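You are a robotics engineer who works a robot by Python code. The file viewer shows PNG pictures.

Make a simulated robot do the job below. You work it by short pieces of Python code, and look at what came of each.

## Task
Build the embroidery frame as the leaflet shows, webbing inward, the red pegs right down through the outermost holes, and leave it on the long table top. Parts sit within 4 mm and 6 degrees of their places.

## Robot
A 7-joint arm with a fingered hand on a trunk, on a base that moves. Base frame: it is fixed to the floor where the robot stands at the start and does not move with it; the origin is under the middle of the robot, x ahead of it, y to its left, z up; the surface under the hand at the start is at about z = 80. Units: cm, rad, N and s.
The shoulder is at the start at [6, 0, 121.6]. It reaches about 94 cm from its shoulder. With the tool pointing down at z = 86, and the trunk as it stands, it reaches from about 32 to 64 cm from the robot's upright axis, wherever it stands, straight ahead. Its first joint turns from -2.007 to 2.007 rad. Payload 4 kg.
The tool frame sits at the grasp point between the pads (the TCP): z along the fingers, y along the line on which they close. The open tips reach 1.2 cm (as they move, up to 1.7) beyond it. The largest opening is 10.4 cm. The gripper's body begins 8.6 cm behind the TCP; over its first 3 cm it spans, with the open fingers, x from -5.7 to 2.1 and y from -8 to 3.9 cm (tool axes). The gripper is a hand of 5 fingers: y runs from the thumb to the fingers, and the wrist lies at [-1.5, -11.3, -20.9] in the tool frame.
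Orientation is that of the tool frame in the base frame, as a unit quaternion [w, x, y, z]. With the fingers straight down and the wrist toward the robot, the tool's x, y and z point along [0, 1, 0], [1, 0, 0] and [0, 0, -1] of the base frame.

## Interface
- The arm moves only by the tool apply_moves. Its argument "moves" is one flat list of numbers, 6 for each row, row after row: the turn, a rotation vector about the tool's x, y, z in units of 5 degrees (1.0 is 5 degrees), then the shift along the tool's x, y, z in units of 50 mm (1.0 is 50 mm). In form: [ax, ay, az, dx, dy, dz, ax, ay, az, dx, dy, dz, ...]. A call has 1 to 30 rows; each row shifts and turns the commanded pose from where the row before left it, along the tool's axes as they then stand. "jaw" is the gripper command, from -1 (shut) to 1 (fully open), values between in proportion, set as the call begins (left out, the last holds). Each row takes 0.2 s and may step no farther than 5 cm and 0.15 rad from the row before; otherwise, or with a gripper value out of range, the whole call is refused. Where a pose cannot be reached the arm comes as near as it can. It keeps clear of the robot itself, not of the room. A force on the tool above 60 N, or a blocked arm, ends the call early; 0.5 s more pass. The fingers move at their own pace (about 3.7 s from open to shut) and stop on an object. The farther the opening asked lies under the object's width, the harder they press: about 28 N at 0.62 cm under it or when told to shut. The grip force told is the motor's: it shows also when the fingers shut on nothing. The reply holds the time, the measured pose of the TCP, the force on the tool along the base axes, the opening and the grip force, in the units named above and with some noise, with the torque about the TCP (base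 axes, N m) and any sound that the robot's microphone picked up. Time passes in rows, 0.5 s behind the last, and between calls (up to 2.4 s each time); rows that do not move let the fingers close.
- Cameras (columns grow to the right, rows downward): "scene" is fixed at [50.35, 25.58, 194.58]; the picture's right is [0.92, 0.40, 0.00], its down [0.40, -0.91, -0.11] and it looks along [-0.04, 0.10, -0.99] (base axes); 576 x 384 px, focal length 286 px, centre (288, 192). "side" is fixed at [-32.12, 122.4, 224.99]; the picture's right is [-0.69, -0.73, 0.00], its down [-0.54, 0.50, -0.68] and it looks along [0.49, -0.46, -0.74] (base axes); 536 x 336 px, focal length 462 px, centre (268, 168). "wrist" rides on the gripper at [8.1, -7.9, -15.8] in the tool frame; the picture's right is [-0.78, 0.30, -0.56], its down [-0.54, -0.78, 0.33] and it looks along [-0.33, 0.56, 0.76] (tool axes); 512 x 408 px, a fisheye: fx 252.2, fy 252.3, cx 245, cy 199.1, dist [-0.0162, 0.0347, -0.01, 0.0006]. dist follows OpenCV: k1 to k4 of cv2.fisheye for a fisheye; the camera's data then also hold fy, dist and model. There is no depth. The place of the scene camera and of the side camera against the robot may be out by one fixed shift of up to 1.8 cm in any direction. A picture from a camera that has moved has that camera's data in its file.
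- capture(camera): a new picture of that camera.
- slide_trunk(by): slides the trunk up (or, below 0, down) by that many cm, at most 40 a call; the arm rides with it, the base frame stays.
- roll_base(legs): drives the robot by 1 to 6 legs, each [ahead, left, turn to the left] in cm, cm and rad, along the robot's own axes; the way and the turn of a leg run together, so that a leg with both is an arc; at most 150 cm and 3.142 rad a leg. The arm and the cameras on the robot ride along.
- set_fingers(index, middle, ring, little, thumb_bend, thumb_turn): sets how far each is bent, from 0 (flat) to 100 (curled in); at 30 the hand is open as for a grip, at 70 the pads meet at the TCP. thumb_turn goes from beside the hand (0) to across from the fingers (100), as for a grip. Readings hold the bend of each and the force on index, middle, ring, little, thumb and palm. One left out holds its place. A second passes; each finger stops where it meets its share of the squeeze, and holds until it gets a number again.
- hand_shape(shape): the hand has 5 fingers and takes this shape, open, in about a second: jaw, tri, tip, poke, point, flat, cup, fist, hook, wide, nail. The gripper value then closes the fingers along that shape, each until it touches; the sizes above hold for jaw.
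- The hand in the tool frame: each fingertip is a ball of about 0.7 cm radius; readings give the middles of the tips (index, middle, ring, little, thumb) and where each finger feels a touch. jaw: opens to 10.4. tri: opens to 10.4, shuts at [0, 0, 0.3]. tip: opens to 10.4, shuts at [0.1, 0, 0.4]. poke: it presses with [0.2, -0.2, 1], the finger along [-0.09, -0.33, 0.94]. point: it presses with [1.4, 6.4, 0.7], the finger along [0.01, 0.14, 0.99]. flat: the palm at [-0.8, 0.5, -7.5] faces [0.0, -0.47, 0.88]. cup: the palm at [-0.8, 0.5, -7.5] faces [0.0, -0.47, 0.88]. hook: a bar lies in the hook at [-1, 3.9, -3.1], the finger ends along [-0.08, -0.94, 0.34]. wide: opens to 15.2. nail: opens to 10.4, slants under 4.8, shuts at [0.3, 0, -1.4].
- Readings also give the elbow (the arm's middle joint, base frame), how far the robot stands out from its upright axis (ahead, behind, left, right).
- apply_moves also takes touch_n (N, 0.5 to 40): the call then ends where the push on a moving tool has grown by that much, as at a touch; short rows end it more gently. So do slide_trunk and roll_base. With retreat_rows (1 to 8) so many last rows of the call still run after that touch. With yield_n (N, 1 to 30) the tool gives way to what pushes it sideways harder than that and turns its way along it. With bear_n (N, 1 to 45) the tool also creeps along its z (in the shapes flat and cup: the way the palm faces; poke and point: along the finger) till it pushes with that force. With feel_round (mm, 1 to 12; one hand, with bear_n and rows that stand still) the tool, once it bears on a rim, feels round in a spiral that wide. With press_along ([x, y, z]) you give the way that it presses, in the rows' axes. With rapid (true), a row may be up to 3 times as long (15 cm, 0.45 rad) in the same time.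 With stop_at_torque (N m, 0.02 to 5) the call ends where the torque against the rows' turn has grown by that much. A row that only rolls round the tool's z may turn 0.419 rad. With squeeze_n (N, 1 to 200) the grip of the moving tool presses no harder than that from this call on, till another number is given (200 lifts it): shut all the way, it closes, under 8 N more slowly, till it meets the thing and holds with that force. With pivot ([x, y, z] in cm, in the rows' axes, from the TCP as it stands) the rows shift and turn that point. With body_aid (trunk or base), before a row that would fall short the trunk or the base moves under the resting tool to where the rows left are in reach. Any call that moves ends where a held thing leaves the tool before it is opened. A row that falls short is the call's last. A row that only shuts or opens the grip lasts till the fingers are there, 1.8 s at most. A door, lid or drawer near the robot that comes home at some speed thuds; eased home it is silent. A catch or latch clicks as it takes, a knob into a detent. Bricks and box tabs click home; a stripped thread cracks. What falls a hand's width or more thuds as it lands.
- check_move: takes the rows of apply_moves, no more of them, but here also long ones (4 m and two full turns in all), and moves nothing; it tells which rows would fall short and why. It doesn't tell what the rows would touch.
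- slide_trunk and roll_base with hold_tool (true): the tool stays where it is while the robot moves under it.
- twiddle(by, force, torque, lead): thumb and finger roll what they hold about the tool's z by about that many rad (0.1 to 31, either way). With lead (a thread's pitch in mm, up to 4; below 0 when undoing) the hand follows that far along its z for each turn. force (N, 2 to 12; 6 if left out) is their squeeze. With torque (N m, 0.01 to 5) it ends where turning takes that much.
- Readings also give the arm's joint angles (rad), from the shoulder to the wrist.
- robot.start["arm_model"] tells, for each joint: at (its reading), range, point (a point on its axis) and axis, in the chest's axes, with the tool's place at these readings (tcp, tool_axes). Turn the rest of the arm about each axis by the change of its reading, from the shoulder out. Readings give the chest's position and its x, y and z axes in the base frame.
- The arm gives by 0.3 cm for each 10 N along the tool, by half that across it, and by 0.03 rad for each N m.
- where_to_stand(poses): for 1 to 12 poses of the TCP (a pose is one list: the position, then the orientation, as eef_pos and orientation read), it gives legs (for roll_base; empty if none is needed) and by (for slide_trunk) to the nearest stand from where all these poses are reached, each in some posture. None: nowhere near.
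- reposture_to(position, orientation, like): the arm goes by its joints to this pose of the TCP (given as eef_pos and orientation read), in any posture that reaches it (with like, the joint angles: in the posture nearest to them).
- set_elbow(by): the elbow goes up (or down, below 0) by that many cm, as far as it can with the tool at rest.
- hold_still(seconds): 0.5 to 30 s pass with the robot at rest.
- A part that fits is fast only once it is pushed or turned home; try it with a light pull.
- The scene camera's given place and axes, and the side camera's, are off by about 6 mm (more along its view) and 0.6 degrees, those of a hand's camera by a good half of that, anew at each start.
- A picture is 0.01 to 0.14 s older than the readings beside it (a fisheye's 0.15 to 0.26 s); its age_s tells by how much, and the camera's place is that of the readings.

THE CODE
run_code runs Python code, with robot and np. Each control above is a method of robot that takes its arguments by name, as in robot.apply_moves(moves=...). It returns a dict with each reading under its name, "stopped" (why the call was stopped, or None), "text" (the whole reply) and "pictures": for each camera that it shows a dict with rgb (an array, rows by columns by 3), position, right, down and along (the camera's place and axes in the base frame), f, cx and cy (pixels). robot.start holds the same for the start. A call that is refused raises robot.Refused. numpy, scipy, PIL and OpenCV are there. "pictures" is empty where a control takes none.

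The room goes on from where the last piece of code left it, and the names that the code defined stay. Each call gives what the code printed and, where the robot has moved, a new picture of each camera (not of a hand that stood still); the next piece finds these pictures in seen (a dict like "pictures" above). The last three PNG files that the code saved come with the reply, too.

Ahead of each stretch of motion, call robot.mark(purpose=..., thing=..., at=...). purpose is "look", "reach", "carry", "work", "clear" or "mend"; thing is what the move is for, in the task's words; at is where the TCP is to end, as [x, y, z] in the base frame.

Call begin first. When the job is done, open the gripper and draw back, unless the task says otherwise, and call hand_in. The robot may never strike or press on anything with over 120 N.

Request:
begin()

```text
The code runs in /workdir/runs/start0.
clock: 0.0
eef_pos: [58.37, -10.87, 105.08]
orientation: [-0.002, 0.707, 0.707, 0.0]
ft_force: [-0.4, 0.2, 0.4]
ft_torque: [-0.04, -0.01, 0.01]
width: 10.37
finger_force: 0.1
shape: jaw
bend: [30.0, 30.0, 30.0, 30.0, 30.0, 97.0]
finger forces: [0.0, 0.0, 0.0, 0.1, 0.1, 0.1]
fingertips: [[0.53, 5.8, 0.33], [-1.05, 5.95, 0.44], [-2.8, 5.86, 0.0], [-4.24, 5.72, -1.86], [-0.03, -5.85, 0.24]]
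joint angles: [0.012, 0.581, -0.358, 1.817, 1.251, 0.363, -1.367]
elbow: [25.36, -0.07, 150.95]
trunk travel left (down, up): [-79.6, 19.4]
robot x, y, heading: [0.07, 0.23, 0.004]
stands out: [66.1, 27.6, 27.6, 27.6]
chest position: [0.25, 0.09, 121.54]
chest axes: [[1.0, 0.0, -0.0015], [0.0, 1.0, -0.0004], [0.0015, 0.0004, 1.0]]
at 0 s; pictures: scene, wrist, side
```

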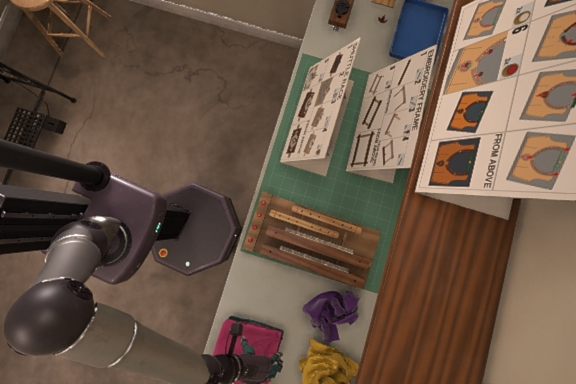

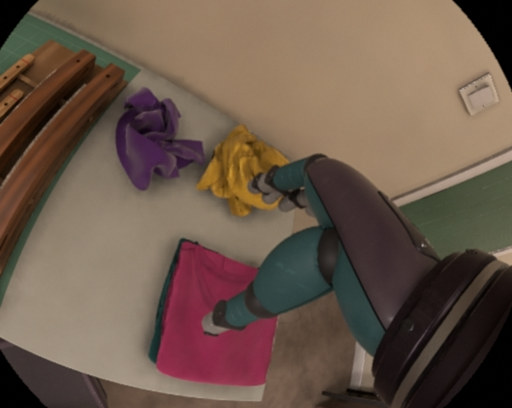

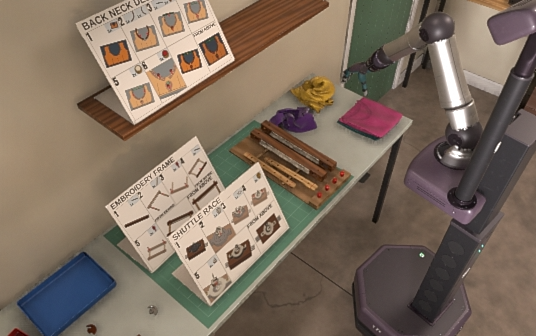

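```python
from PIL import Image
import cv2
P=robot.start['pictures']
for k,v in P.items():
    print(k,{a:b for a,b in v.items() if a!='rgb'})
print(robot.start.keys())
print(robot.start['arm_model'])
def crop(rgb,box,s,name):
    im=Image.fromarray(rgb).crop(box); im=im.resize((im.width*s,im.height*s),Image.LANCZOS); im.save(name)
crop(P['scene']['rgb'],(270,30,450,190),6,'a.png')
crop(P['scene']['rgb'],(230,180,400,300),7,'b.png')
crop(P['side']['rgb'],(95,125,295,315),6,'c.png')
```

```text
scene {'position': array([ 50.35,  25.58, 194.58]), 'right': array([0.9173, 0.3983, 0.    ]), 'down': array([ 0.3959, -0.9119, -0.1083]), 'along': array([-0.0431,  0.0993, -0.9941]), 'f': 285.6, 'cx': 288.0, 'cy': 192.0, 'age_s': 0.095}
wrist {'position': array([ 50.7 ,  -2.71, 121.11]), 'right': array([ 0.2976, -0.7753,  0.5571]), 'down': array([-0.7763, -0.5362, -0.3314]), 'along': array([ 0.5556, -0.3338, -0.7615]), 'f': 252.2, 'cx': 245.0, 'cy': 199.1, 'fy': 252.3, 'dist': array([-0.0162,  0.0347, -0.01  ,  0.0006]), 'model': 'fisheye', 'age_s': 0.238}
side {'position': array([-32.12, 122.4 , 224.99]), 'right': array([-0.6854, -0.7282,  0.    ]), 'down': array([-0.5359,  0.5044, -0.677 ]), 'along': array([ 0.493, -0.464, -0.736]), 'f': 461.6, 'cx': 268.0, 'cy': 168.0, 'age_s': 0.098}
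dict_keys(['stopped', 'text', 'clock', 'eef_pos', 'orientation', 'ft_force', 'ft_torque', 'width', 'finger_force', 'shape', 'bend', 'finger forces', 'fingertips', 'joint angles', 'elbow', 'trunk travel left (down, up)', 'robot x, y, heading', 'stands out', 'chest position', 'chest axes', 'pictures', 'arm_model'])
{'at': [0.01204, 0.58137, -0.35832, 1.81741, 1.25123, 0.36285, -1.36589], 'range': [[-1.95477, 1.95477], [-0.31416, 2.70526], [-2.56563, 2.56563], [0.03491, 2.6529], [-2.86234, 2.86234], [-2.00713, 2.00713], [-3.00197, 3.00197]], 'point': [[5.83, -0.04, -9.98], [5.81, -0.04, 0.02], [11.56, -0.12, 8.8], [24.99, -0.29, 29.3], [31.95, -4.17, 21.44], [46.75, -12.44, 4.73], [50.97, -12.44, -0.85]], 'axis': [[0.0015, 0.0004, -1.0], [0.012, 0.9999, 0.0004], [0.5478, -0.0069, 0.8366], [0.3046, 0.933, -0.1918], [0.6218, -0.3473, -0.702], [0.7807, 0.2034, 0.5909], [0.6035, 0.0003, -0.7974]], 'slides': [False, False, False, False, False, False, False], 'tcp': [58.14, -10.93, -16.17], 'tool_axes': [[0.0, 1.0, 0.0003], [1.0, 0.0, 0.0021], [0.0021, 0.0003, -1.0]]}
at 0 s; pictures: a.png, b.png, c.png
```

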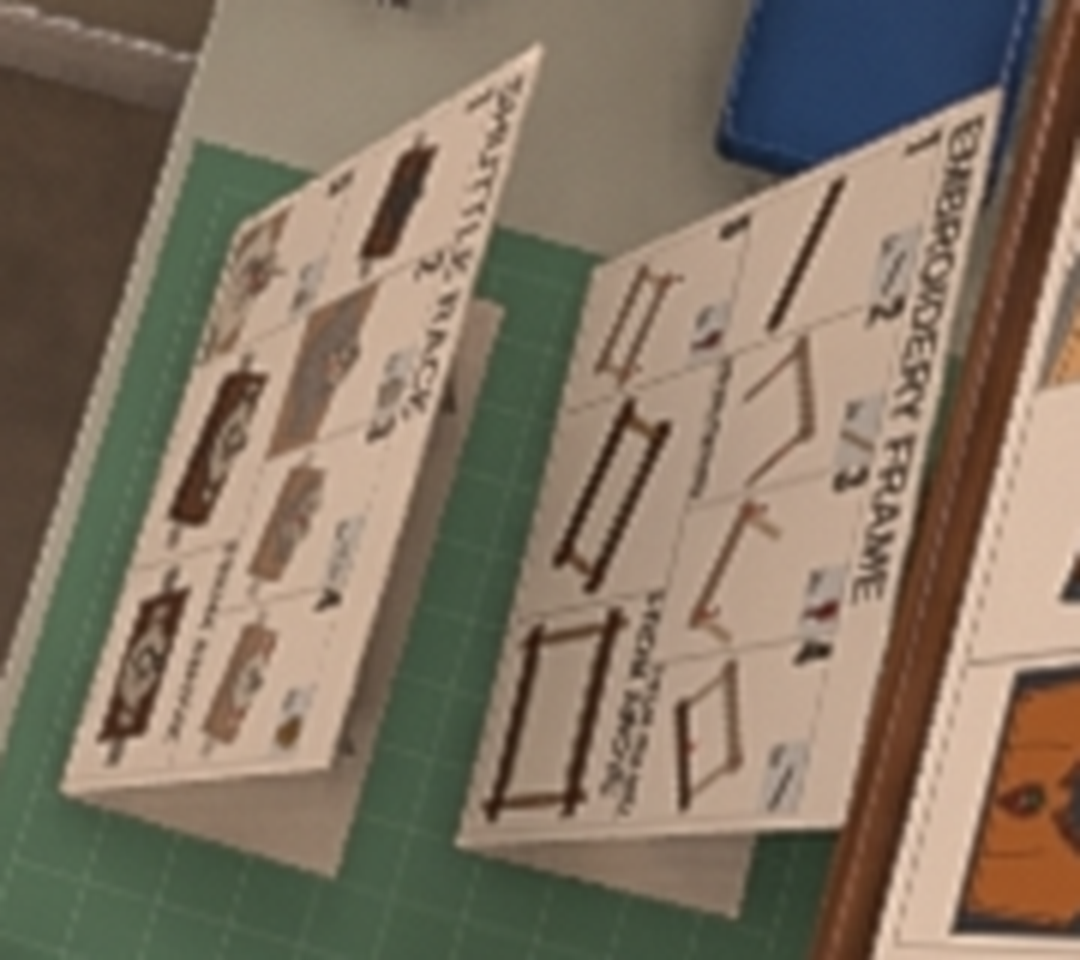

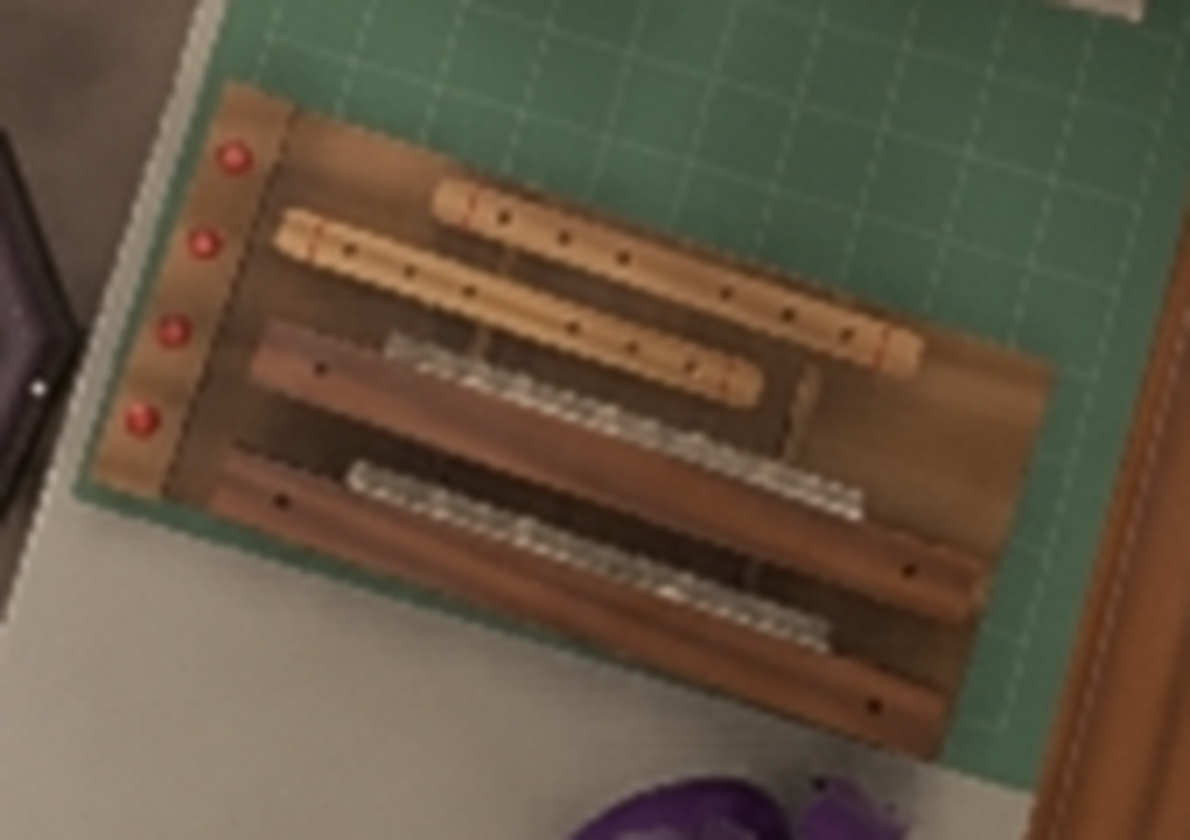

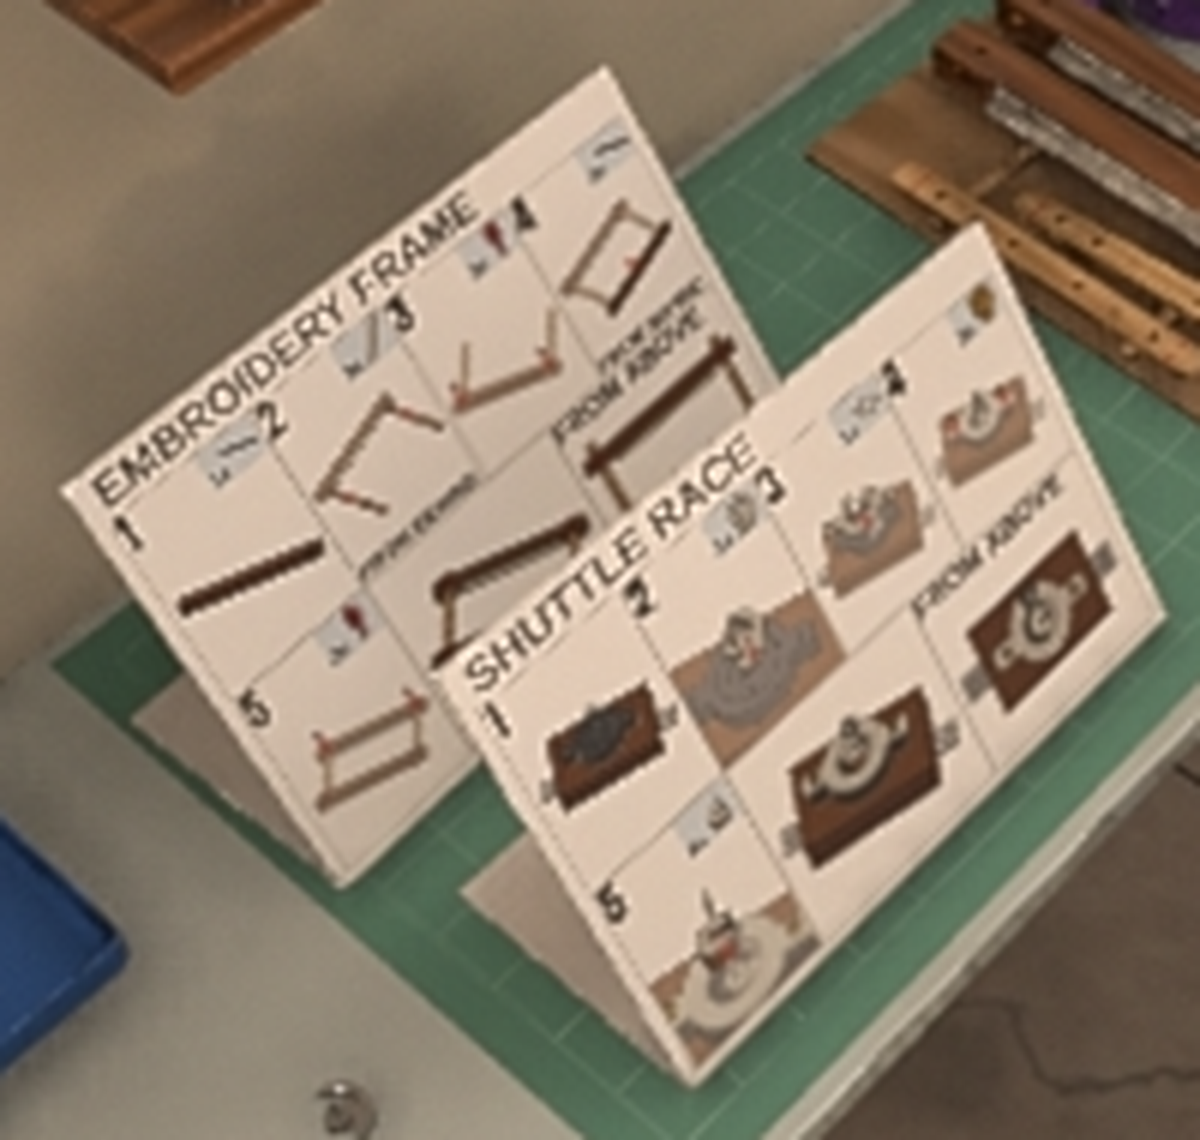

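```python
import time
def grab(cam,n=1):
    acc=None
    for i in range(n):
        r=robot.capture(camera=cam); p=r['pictures'][cam]
        a=p['rgb'].astype(np.float32)
        acc=a if acc is None else acc+a
    p=dict(p); p['rgb']=np.clip(acc/n,0,255).astype(np.uint8); p['f32']=acc/n
    return p
t=time.time()
S0=grab('scene',12); D0=grab('side',12); W0=grab('wrist',8)
print(time.time()-t)
r=robot.capture(camera='scene'); print(r['text'])
crop(D0['rgb'],(220,110,365,215),8,'a.png')
crop(W0['rgb'],(0,20,170,300),4,'b.png')
crop(S0['rgb'],(0,0,576,384),2,'c.png')
```

```text
10.661078453063965
taken
at 0 s; pictures: a.png, b.png, c.png
```

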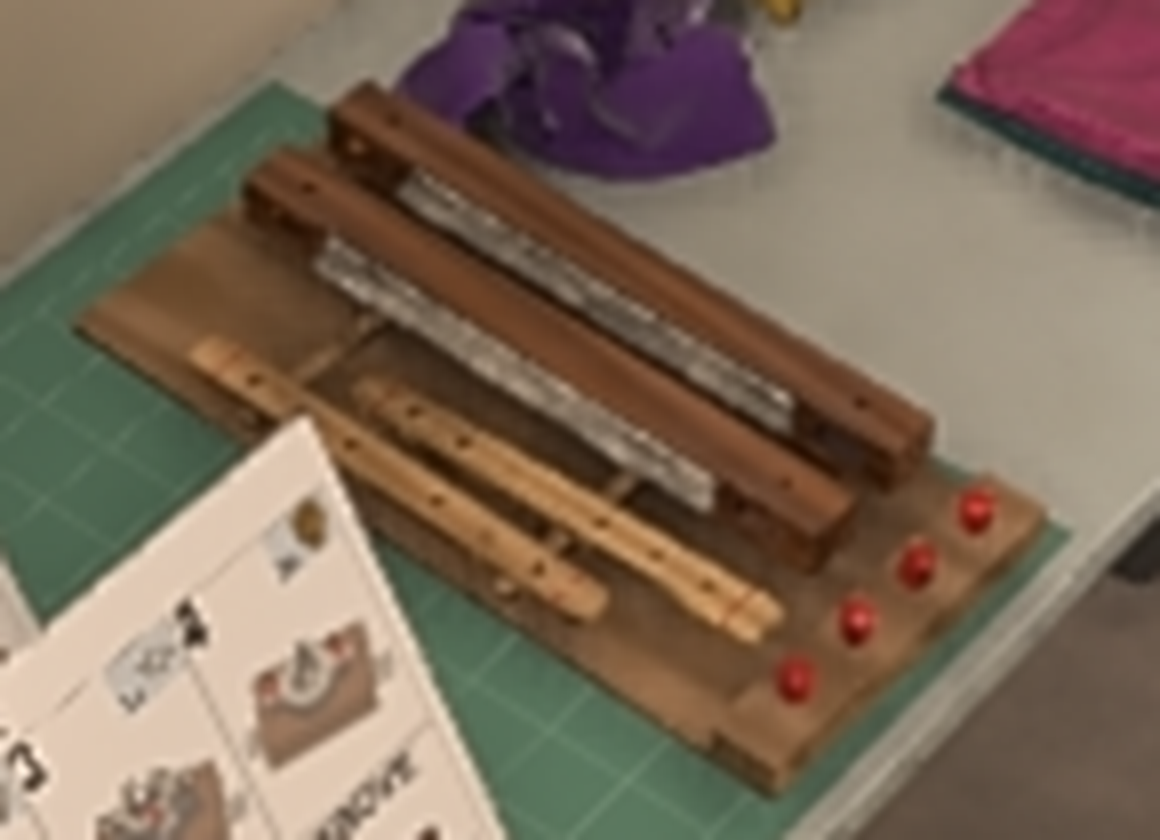

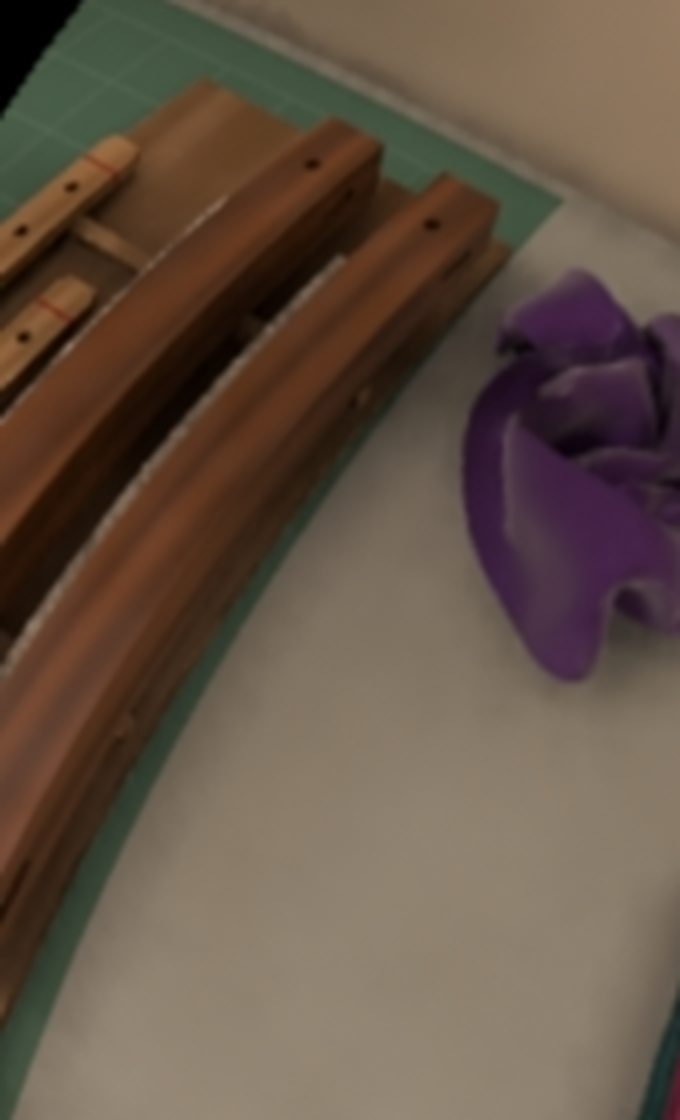

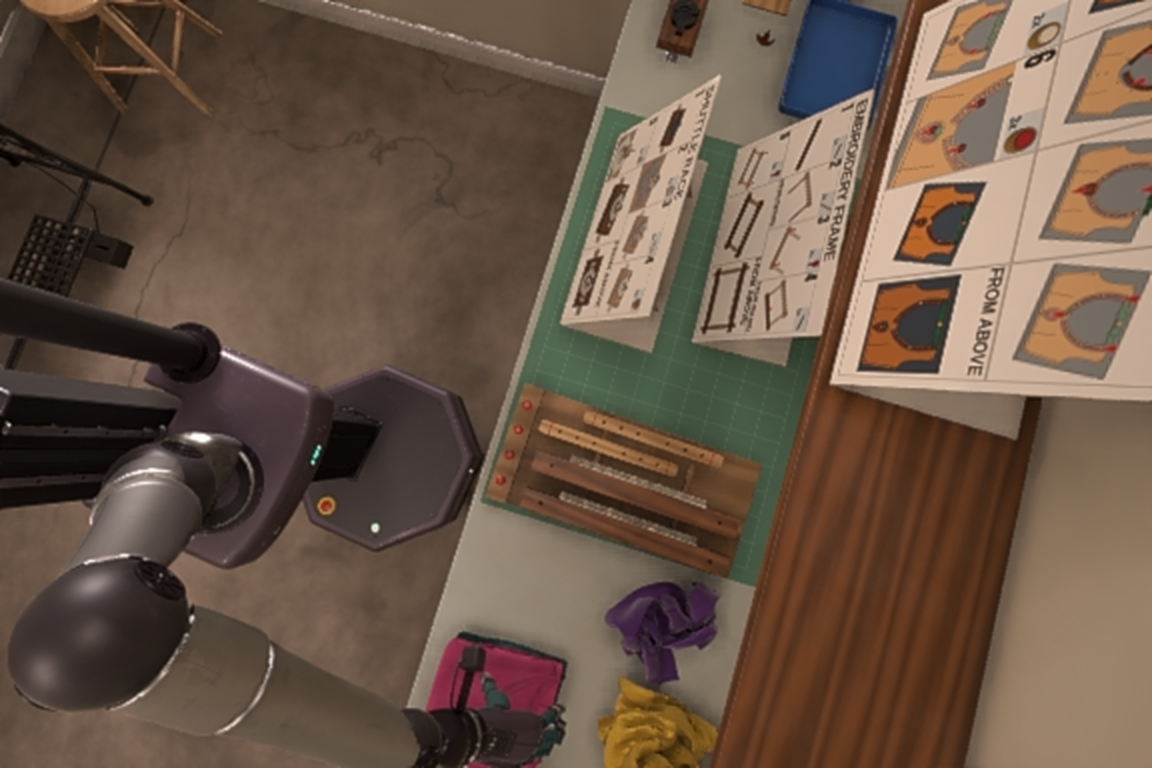

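```python
from scipy.spatial.transform import Rotation as Rot
from scipy.optimize import least_squares
from PIL import ImageDraw
np.set_printoptions(precision=3,suppress=True,linewidth=160)
def camR(c):
    M=np.array([c['right'],c['down'],c['along']],float).T
    u,s,vt=np.linalg.svd(M); return u@vt
def proj(c,X):
    X=np.asarray(X,float); q=(X-np.array(c['position']))@camR(c)
    if c.get('model')=='fisheye':
        r=np.hypot(q[...,0],q[...,1]); th=np.arctan2(r,q[...,2]); k=c['dist']
        td=th*(1+k[0]*th**2+k[1]*th**4+k[2]*th**6+k[3]*th**8)
        s=td/np.maximum(r,1e-9)
        return np.stack([c['f']*q[...,0]*s+c['cx'],c['fy']*q[...,1]*s+c['cy']],-1)
    return np.stack([c['f']*q[...,0]/q[...,2]+c['cx'],c['f']*q[...,1]/q[...,2]+c['cy']],-1)
def ray(c,uv):
    u,v=uv
    if c.get('model')=='fisheye':
        x=(u-c['cx'])/c['f']; y=(v-c['cy'])/c['fy']; td=np.hypot(x,y); th=td; k=c['dist']
        for i in range(30):
            f=th*(1+k[0]*th**2+k[1]*th**4+k[2]*th**6+k[3]*th**8)-td
            df=1+3*k[0]*th**2+5*k[1]*th**4+7*k[2]*th**6+9*k[3]*th**8
            th-=f/df
        d=np.array([np.sin(th)*x/max(td,1e-9),np.sin(th)*y/max(td,1e-9),np.cos(th)])
    else:
        d=np.array([(u-c['cx'])/c['f'],(v-c['cy'])/c['f'],1]); d/=np.linalg.norm(d)
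    return np.array(c['position'],float),camR(c)@d
def onz(c,uv,z):
    o,d=ray(c,uv); return o+d*(z-o[2])/d[2]
def tri(obs):
    A=np.zeros((3,3));b=np.zeros(3)
    for c,uv in obs:
        o,d=ray(c,uv); M=np.eye(3)-np.outer(d,d); A+=M;b+=M@o
    X=np.linalg.solve(A,b)
    return X,[np.round(proj(c,X)-np.array(uv),1) for c,uv in obs]
def ortho(c,z,xr,yr,s,name=None,grid=5):
    # picture: up = +x, right = -y
    xs=np.arange(xr[1],xr[0],-1/s); ys=np.arange(yr[1],yr[0],-1/s)
    X,Y=np.meshgrid(xs,ys,indexing='ij')
    uv=proj(c,np.stack([X,Y,np.full_like(X,z)],-1)).astype(np.float32)
    im=cv2.remap(c['rgb'],uv[...,0],uv[...,1],cv2.INTER_CUBIC)
    if name:
        I=Image.fromarray(im); d=ImageDraw.Draw(I,'RGBA')
        if grid:
            for x in np.arange(np.ceil(xr[0]/grid)*grid,xr[1],grid):
                d.line([(0,(xr[1]-x)*s),(I.width,(xr[1]-x)*s)],fill=(0,255,255,60)); d.text((2,(xr[1]-x)*s),'%g'%x,fill=(255,255,0,255))
            for y in np.arange(np.ceil(yr[0]/grid)*grid,yr[1],grid):
                d.line([((yr[1]-y)*s,0),((yr[1]-y)*s,I.height)],fill=(0,255,255,60)); d.text(((yr[1]-y)*s+2,2),'%g'%y,fill=(255,255,0,255))
        I.save(name)
    return im
ortho(S0,80,(25,100),(-35,115),8,'a.png',10)
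# leaflet
src=np.float32([[270+1000/6,30+92/6],[270+905/6,30+825/6],[270+458/6,30+845/6],[270+597/6,30+270/6]])-0.5
dst=np.float32([[0,0],[1200,0],[1200,850],[0,850]])
Image.fromarray(cv2.warpPerspective(S0['rgb'],cv2.getPerspectiveTransform(src,dst),(1200,850),flags=cv2.INTER_LANCZOS4)).save('b.png')
src=np.float32([[95+60/6,125+490/6],[95+605/6,125+65/6],[95+815/6,125+455/6],[95+342/6,125+888/6]])-0.5
Image.fromarray(cv2.warpPerspective(D0['rgb'],cv2.getPerspectiveTransform(src,dst),(1200,850),flags=cv2.INTER_LANCZOS4)).save('c.png')
sc=lambda u,v:(230+u/7-0.5,180+v/7-0.5)
sd=lambda u,v:(220+u/8-0.5,110+v/8-0.5)
wr=lambda u,v:(u/4-0.5,20+v/4-0.5)
for n,a,b,w in [('peg1',(234,157),(796,681),None),('peg2',(204,244),(856,620),None),('peg3',(173,331),(917,564),None),('peg4',(142,420),(976,509),None),
  ('RA near',(321,369),(786,482),None),('RA far',(909,570),(307,188),(313,163)),('RB near',(281,500),(862,403),None),('RB far',(874,706),(393,119),(432,224)),
  ('SA n',(504,217),(540,569),None),('SA f',(847,335),(256,380),(72,187)),('SB n',(350,250),(708,585),None),('SB f',(692,367),(415,411),(24,338)),('traycorner',(1057,366),(75,320),(205,80)),('matcorner',(1035,795),(275,82),(563,200)),('matc2',(73,494),(1070,535),None)]:
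    print(n,tri([(S0,sc(*a)),(D0,sd(*b))]), tri([(S0,sc(*a)),(W0,wr(*w))]) if w else '')
```

```text
peg1 (array([38.082, 29.064, 84.434]), [array([-0.5,  0.1]), array([-0.5, -0. ])]) 
peg2 (array([38.573, 24.063, 84.588]), [array([-0.3,  0.1]), array([-0.3, -0. ])]) 
peg3 (array([38.949, 19.055, 84.575]), [array([-0.4,  0.1]), array([-0.4,  0. ])]) 
peg4 (array([39.371, 13.998, 84.524]), [array([-0.4,  0.1]), array([-0.3,  0. ])]) 
RA near (array([47.069, 20.303, 85.193]), [array([-0.8,  0.3]), array([-0.8, -0. ])]) 
RA far (array([80.338, 23.118, 85.017]), [array([-0.8,  0.2]), array([-0.7, -0.2])]) (array([80.319, 23.267, 86.303]), [array([0.1, 0.2]), array([-0.5,  0.1])])
RB near (array([48.032, 13.151, 85.165]), [array([-0.4,  0.1]), array([-0.4, -0. ])]) 
RB far (array([81.262, 15.753, 84.987]), [array([-0.9,  0.2]), array([-0.7, -0.2])]) (array([81.112, 16.079, 86.555]), [array([0., 0.]), array([-0.1,  0. ])])
SA n (array([53.019, 31.999, 82.674]), [array([-0.7,  0.2]), array([-0.7, -0.1])]) 
SA f (array([73.044, 33.56 , 82.635]), [array([-0.8,  0.2]), array([-0.7, -0.2])]) (array([73.306, 33.618, 83.506]), [array([0.4, 0.4]), array([-0.9,  0.4])])
SB n (array([45.956, 26.931, 83.319]), [array([-0.5,  0.2]), array([-0.5, -0. ])]) 
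SB f (array([65.936, 28.531, 82.008]), [array([-0.7,  0.2]), array([-0.7, -0.1])]) (array([66.267, 28.636, 82.655]), [array([0.4, 0.3]), array([-0.9,  0.6])])
traycorner (array([84.752, 36.704, 80.906]), [array([-1.2,  0.2]), array([-1. , -0.4])]) (array([85.118, 36.868, 81.449]), [array([0.2, 0.3]), array([-0.5,  0.2])])
matcorner (array([92.871, 14.385, 79.492]), [array([-0.8,  0.1]), array([-0.7, -0.2])]) (array([92.329, 14.789, 81.685]), [array([-0., -0.]), array([ 0.1, -0. ])])
matc2 (array([37.08 ,  8.24 , 79.948]), [array([-0.2,  0.1]), array([-0.2,  0. ])])
at 0 s; pictures: a.png, b.png, c.png
```

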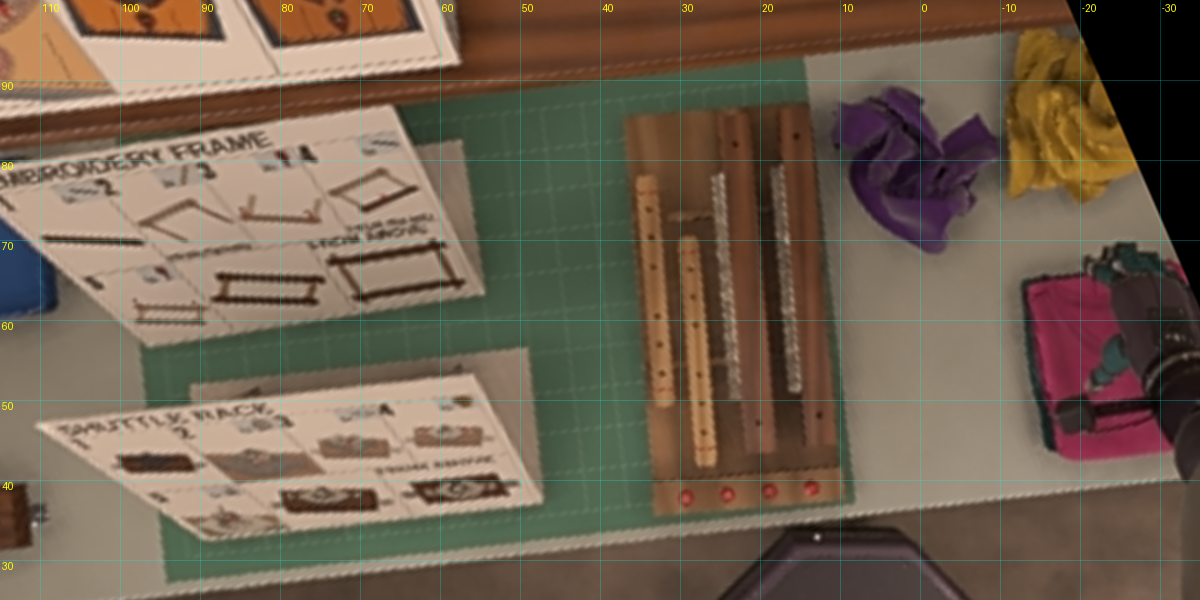

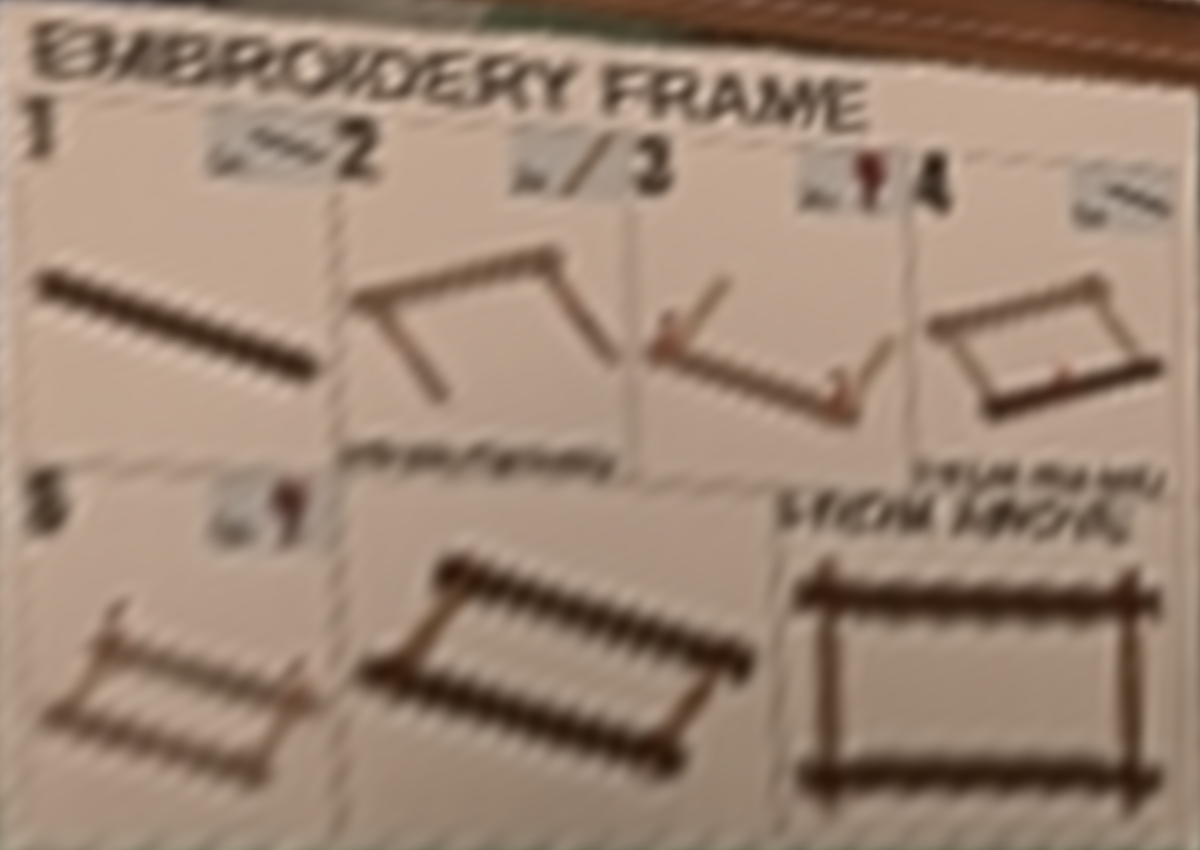

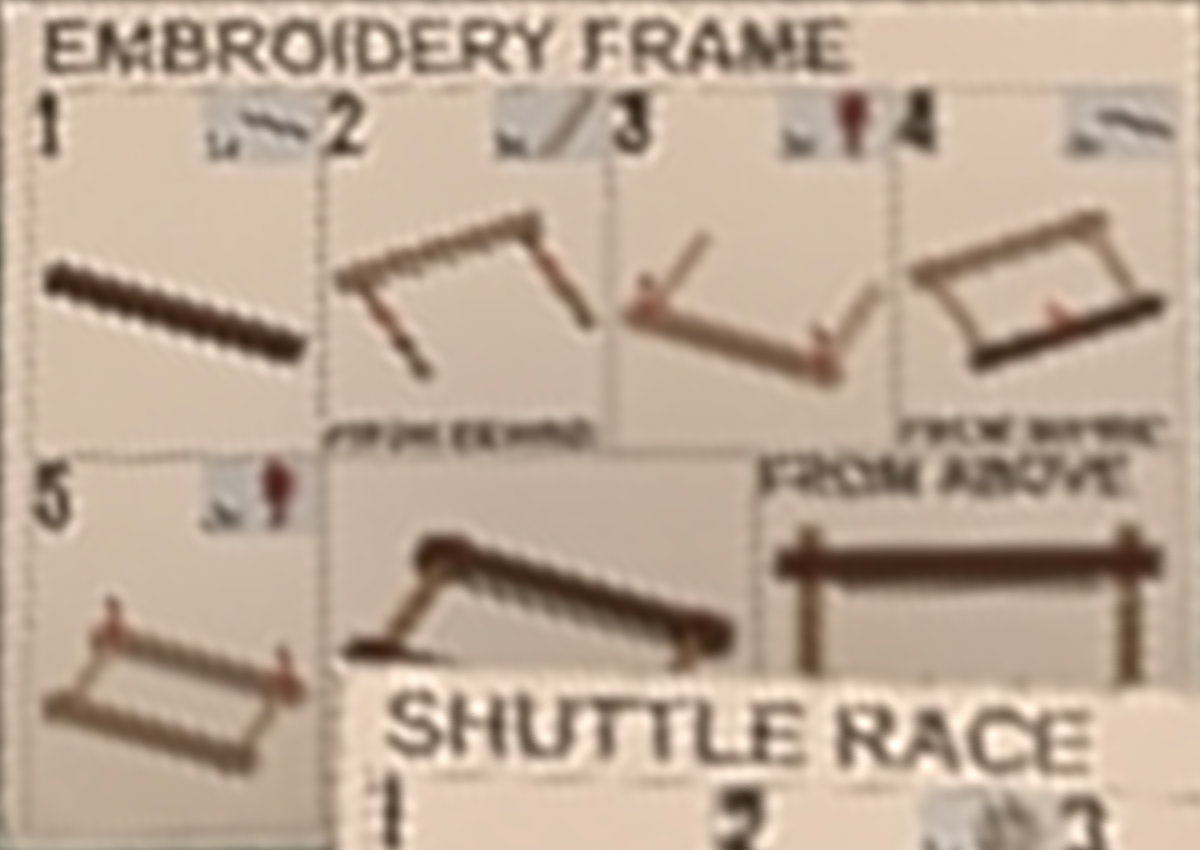

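```python
ortho(D0,80,(15,110),(-45,160),6,'a.png',10)
ortho(W0,80,(30,100),(-40,40),13,'b.png',5)
crop(D0['rgb'],(0,0,536,336),2,'c.png')
```

```text
at 0 s; pictures: a.png, b.png, c.png
```

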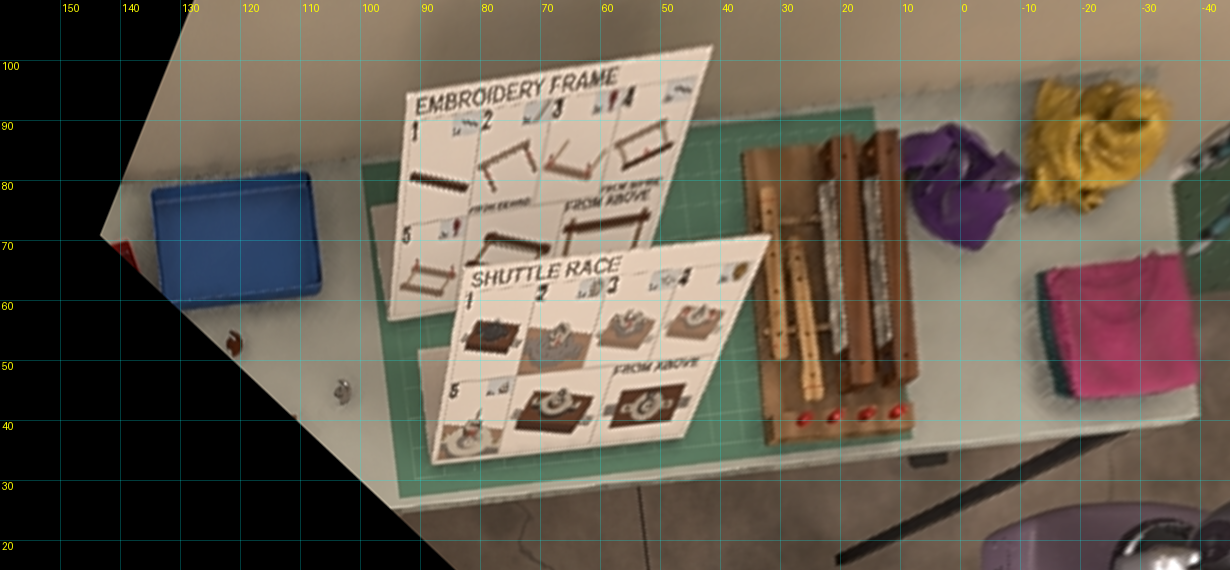

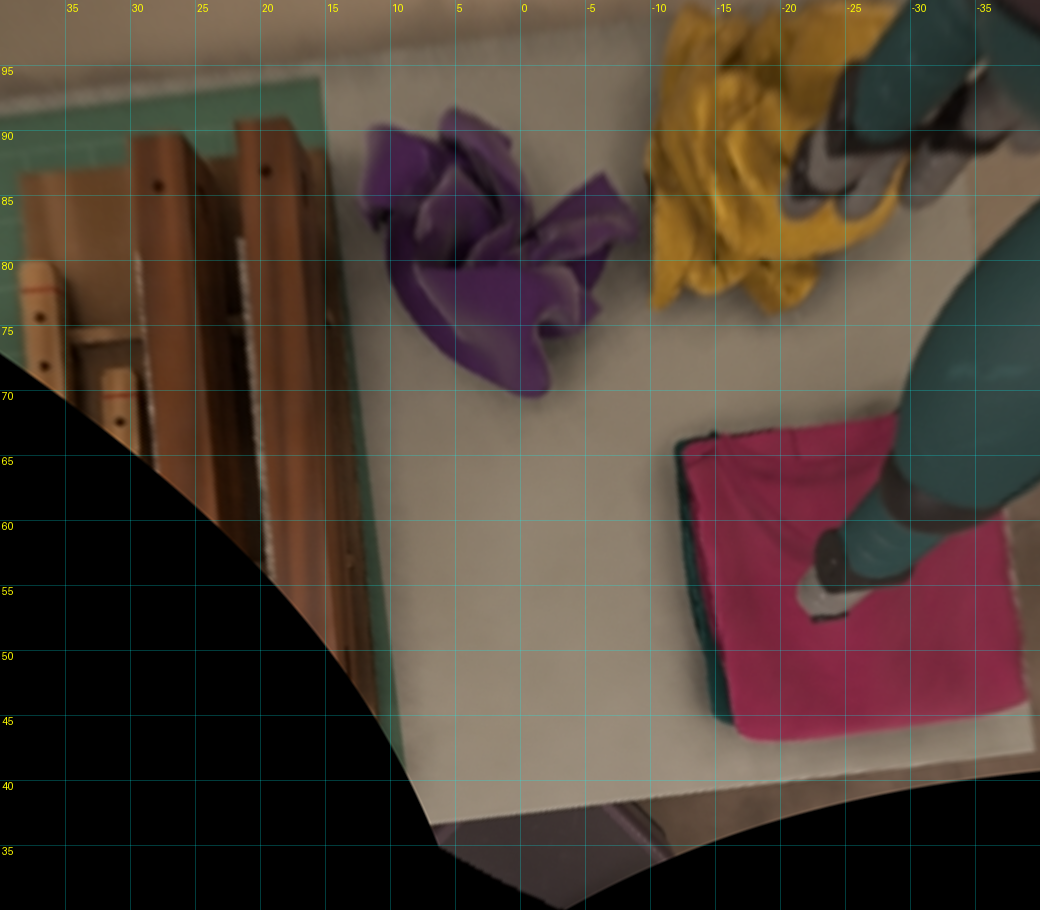

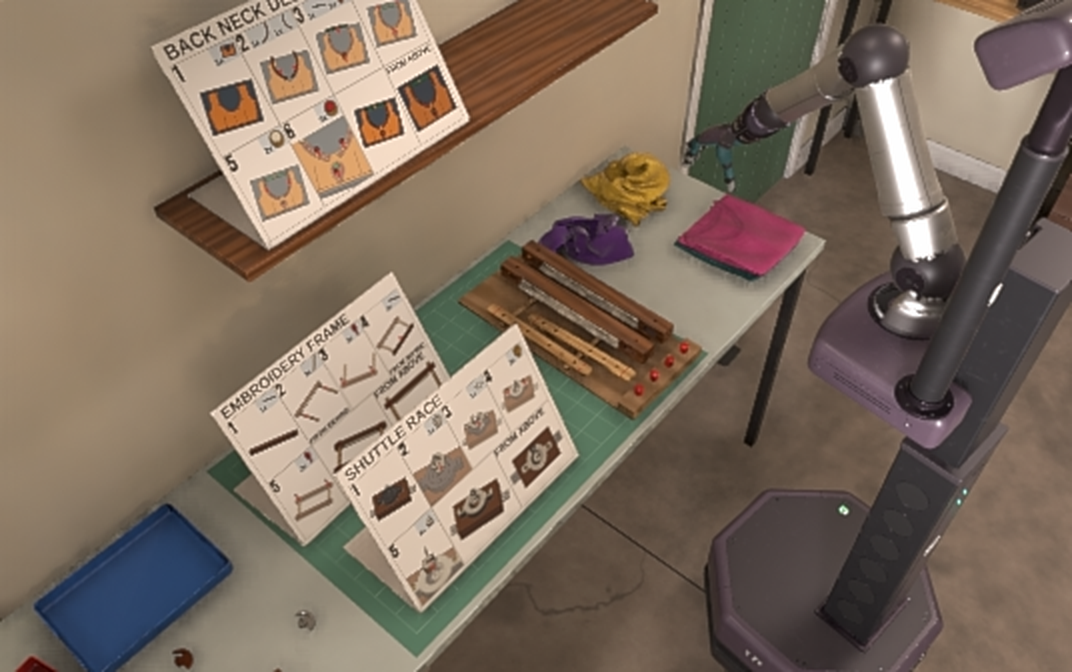

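```python
AM=robot.start['arm_model']
q0=np.array(AM['at']); JP=np.array(AM['point']); JA=np.array(AM['axis']); JA/=np.linalg.norm(JA,axis=1)[:,None]; JR=np.array(AM['range'])
TA=np.array(AM['tool_axes']).T; u_,s_,vt_=np.linalg.svd(TA); TA=u_@vt_; TP=np.array(AM['tcp'])
def fk(q,allp=False):
    R=np.eye(3); t=np.zeros(3); pts=[]
    for i in range(7):
        pts.append(R@JP[i]+t)
        Ri=Rot.from_rotvec(JA[i]*(q[i]-q0[i])).as_matrix()
        t=t+R@(JP[i]-Ri@JP[i]); R=R@Ri
    return (R@TP+t,R@TA,pts) if allp else (R@TP+t,R@TA)
def q2R(q): return Rot.from_quat([q[1],q[2],q[3],q[0]]).as_matrix()
def R2q(R):
    x=Rot.from_matrix(R).as_quat(); return [x[3],x[0],x[1],x[2]]
RD=np.array([[0,1,0],[1,0,0],[0,0,-1.]]).T
def Rz(d): return Rot.from_euler('z',d,degrees=True).as_matrix()
def Rx(d): return Rot.from_euler('x',d,degrees=True).as_matrix()
def Ry(d): return Rot.from_euler('y',d,degrees=True).as_matrix()
def down(yaw): return Rz(yaw)@RD   # tool y points along heading yaw
for i in range(3):
    r=robot.capture(camera='wrist'); p=r['pictures']['wrist']; print(r.keys(),p['position'],p['along'],p['right'])
print('upper',np.linalg.norm(JP[3]-JP[1]),'fore',np.linalg.norm(JP[5]-JP[3]),'hand',np.linalg.norm(TP-JP[5]))
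# shelf front edge: line seen in both cameras
def lineplane(c,a,b):
    o,d1=ray(c,a);_,d2=ray(c,b); n=np.cross(d1,d2); return n/np.linalg.norm(n),o
n,o=lineplane(S0,(918/2,0),(722/2,383))
for uv in [(248/2,272/2),(657/2,5/2)]:
    oo,d=ray(D0,uv); print('shelf',oo+d*(n@(o-oo))/(n@d))
print('leaflet tops',tri([(S0,(270+330/6,30+765/6)),(D0,(95+982/6,125+222/6))]),tri([(S0,(270+543/6,30+42/6)),(D0,(95+437/6,125+668/6))]))
print('pink corner',tri([(S0,(566/2,661/2)),(D0,(220+955/8,110+78/8)),(W0,(184,241))]))
print('chest front',tri([(S0,(317/2,455/2)),(D0,(835/2,385/2))]))
for yaw in (94.7,4.7,-85.3):
    print(yaw,robot.where_to_stand(poses=[[64.6,14.5,84]+R2q(down(yaw))])['text'])
```

```text
dict_keys(['stopped', 'text', 'taken', 'pictures']) [ 50.7   -2.71 121.11] [ 0.556 -0.334 -0.761] [ 0.298 -0.775  0.557]
dict_keys(['stopped', 'text', 'taken', 'pictures']) [ 50.7   -2.71 121.11] [ 0.556 -0.334 -0.761] [ 0.298 -0.775  0.557]
dict_keys(['stopped', 'text', 'taken', 'pictures']) [ 50.7   -2.71 121.11] [ 0.556 -0.334 -0.761] [ 0.298 -0.775  0.557]
upper 35.003618384389924 fore 34.9972141748454 hand 23.849993710690995
shelf [ 66.441  86.39  133.705]
shelf [ 78.655 -15.354 133.208]
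leaflet tops (array([ 52.257,  48.52 , 106.552]), [array([-2.3,  0.7]), array([-2.1, -0.5])]) (array([ 47.599,  90.06 , 107.264]), [array([-1.6,  0.7]), array([-1.6, -0.7])])
pink corner (array([ 64.274, -12.455,  81.897]), [array([-1.3,  0.5]), array([-2.5, -0.6]), array([-0.5,  4.2])])
chest front (array([ 9.247,  6.268, 92.448]), [array([ 1.6, -0.6]), array([ 1.5, -0.4])])
94.7 legs: [[7.5, 0.0, 0.0]]
by: 0.0
4.7 legs: []
by: 0.0
-85.3 legs: [[7.5, 7.5, 0.0]]
by: 0.0
at 0 s; pictures: scene, wrist, side
```

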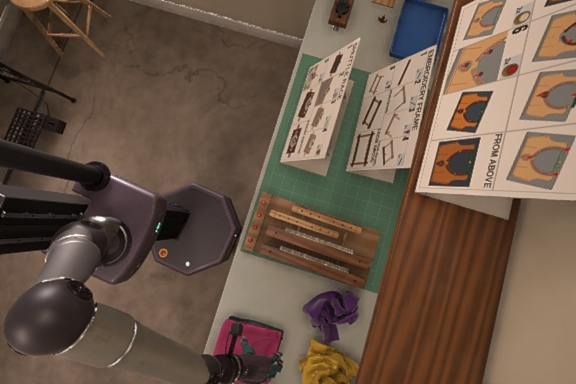

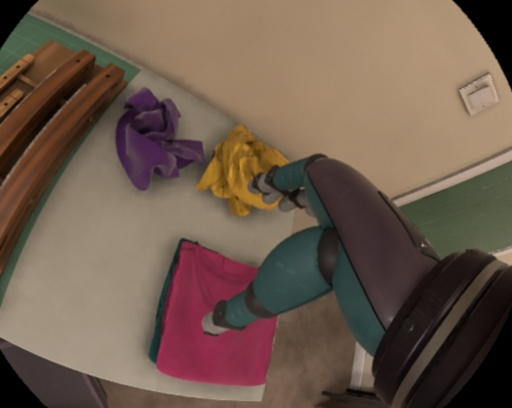

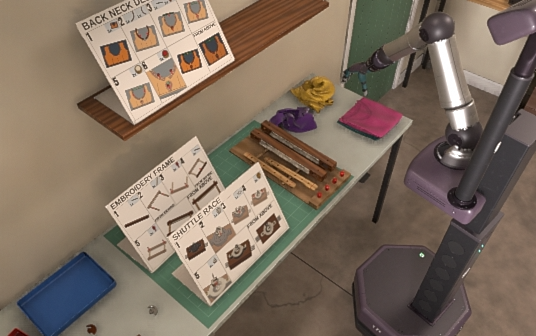

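```python
from scipy.spatial.transform import Slerp
class St: pass
st=St(); st.p=np.array(robot.start['eef_pos'],float); st.R=q2R(robot.start['orientation']); st.r=robot.start
st.cp=st.p.copy(); st.cR=st.R.copy()
def mkrows(p,R,way,step=3.0,astep=0.11):
    rows=[]; p=np.array(p,float)
    for w in way:
        p1=np.array(w[0],float); R1=w[1] if w[1] is not None else R
        s=w[2] if len(w)>2 else step; a=w[3] if len(w)>3 else astep
        rv=Rot.from_matrix(R.T@R1).as_rotvec()
        n=int(max(1,np.ceil(np.linalg.norm(p1-p)/s-1e-6),np.ceil(np.linalg.norm(rv)/a-1e-6)))
        dp=(p1-p)/n; dR=Rot.from_rotvec(rv/n).as_matrix()
        for i in range(n):
            rows.append(list(np.degrees(rv/n)/5)+list(R.T@dp/5)); R=R@dR
        p=p1
    return rows
flat=lambda rows:[float(x) for r in rows for x in r]
def chk(way,**k):
    rows=mkrows(st.cp,st.cR,way,step=k.get('step',8),astep=k.get('astep',0.35))
    r=robot.check_move(moves=flat(rows)); print(len(rows),r['text']); return r
TH=4.7
chk([([58,8,106],down(94.7)),([64.6,14.5,95],None),([64.6,14.5,84],None)])
chk([([64.6,14.5,95],down(94.7)),([64.6,14.5,84],None),([60,14.5,95],down(4.7)),([64.6,14.5,95],down(-85.3)),([64.6,14.5,84],None)])
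chk([([64,21.5,95],down(-85.3)),([64,21.5,84],None),([63,33,90],None),([63,33,82],None)])
chk([([39,14,95],down(94.7)),([39,14,84],None),([34,-12,90],None),([34,-12,84],None)])
chk([([39,14,95],down(4.7)),([39,14,84],None),([34,-12,90],None),([34,-12,84],None),([72,-12,90],None),([80,12,84],None)])
```

```text
9 every row is in reach
fingertips at the last pose, as now bent (base frame): [[63.6, 20.1, 83.8], [65.3, 20.4, 83.7], [67.0, 20.5, 84.1], [68.5, 20.5, 86.0], [65.1, 8.5, 84.0]]
19 every row is in reach
fingertips at the last pose, as now bent (base frame): [[65.7, 8.7, 83.8], [64.0, 8.4, 83.7], [62.3, 8.3, 84.1], [60.8, 8.4, 86.0], [64.2, 20.3, 83.9]]
10 would fall short: row 9, 10 (row 9: joint 4 at its end (1 is at the shoulder); short by 1.8 cm and 0.0 rad; the last pose is in reach with the trunk moved by -20.0 cm; with body_aid the robot looks for a place from which the rows are in reach)
fingertips at the last pose, as now bent (base frame): [[64.1, 27.2, 81.8], [62.4, 26.9, 81.7], [60.7, 26.8, 82.1], [59.2, 26.9, 84.0], [62.6, 38.8, 81.9]]
12 every row is in reach
fingertips at the last pose, as now bent (base frame): [[33.0, -6.4, 83.8], [34.6, -6.1, 83.7], [36.3, -6.0, 84.1], [37.8, -6.1, 86.0], [34.5, -18.0, 83.9]]
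21 every row is in reach
fingertips at the last pose, as now bent (base frame): [[85.7, 13.0, 83.9], [86.0, 11.3, 83.8], [86.1, 9.6, 84.2], [86.0, 8.1, 86.1], [74.1, 11.4, 84.0]]
at 0 s; pictures: scene, wrist, side
```

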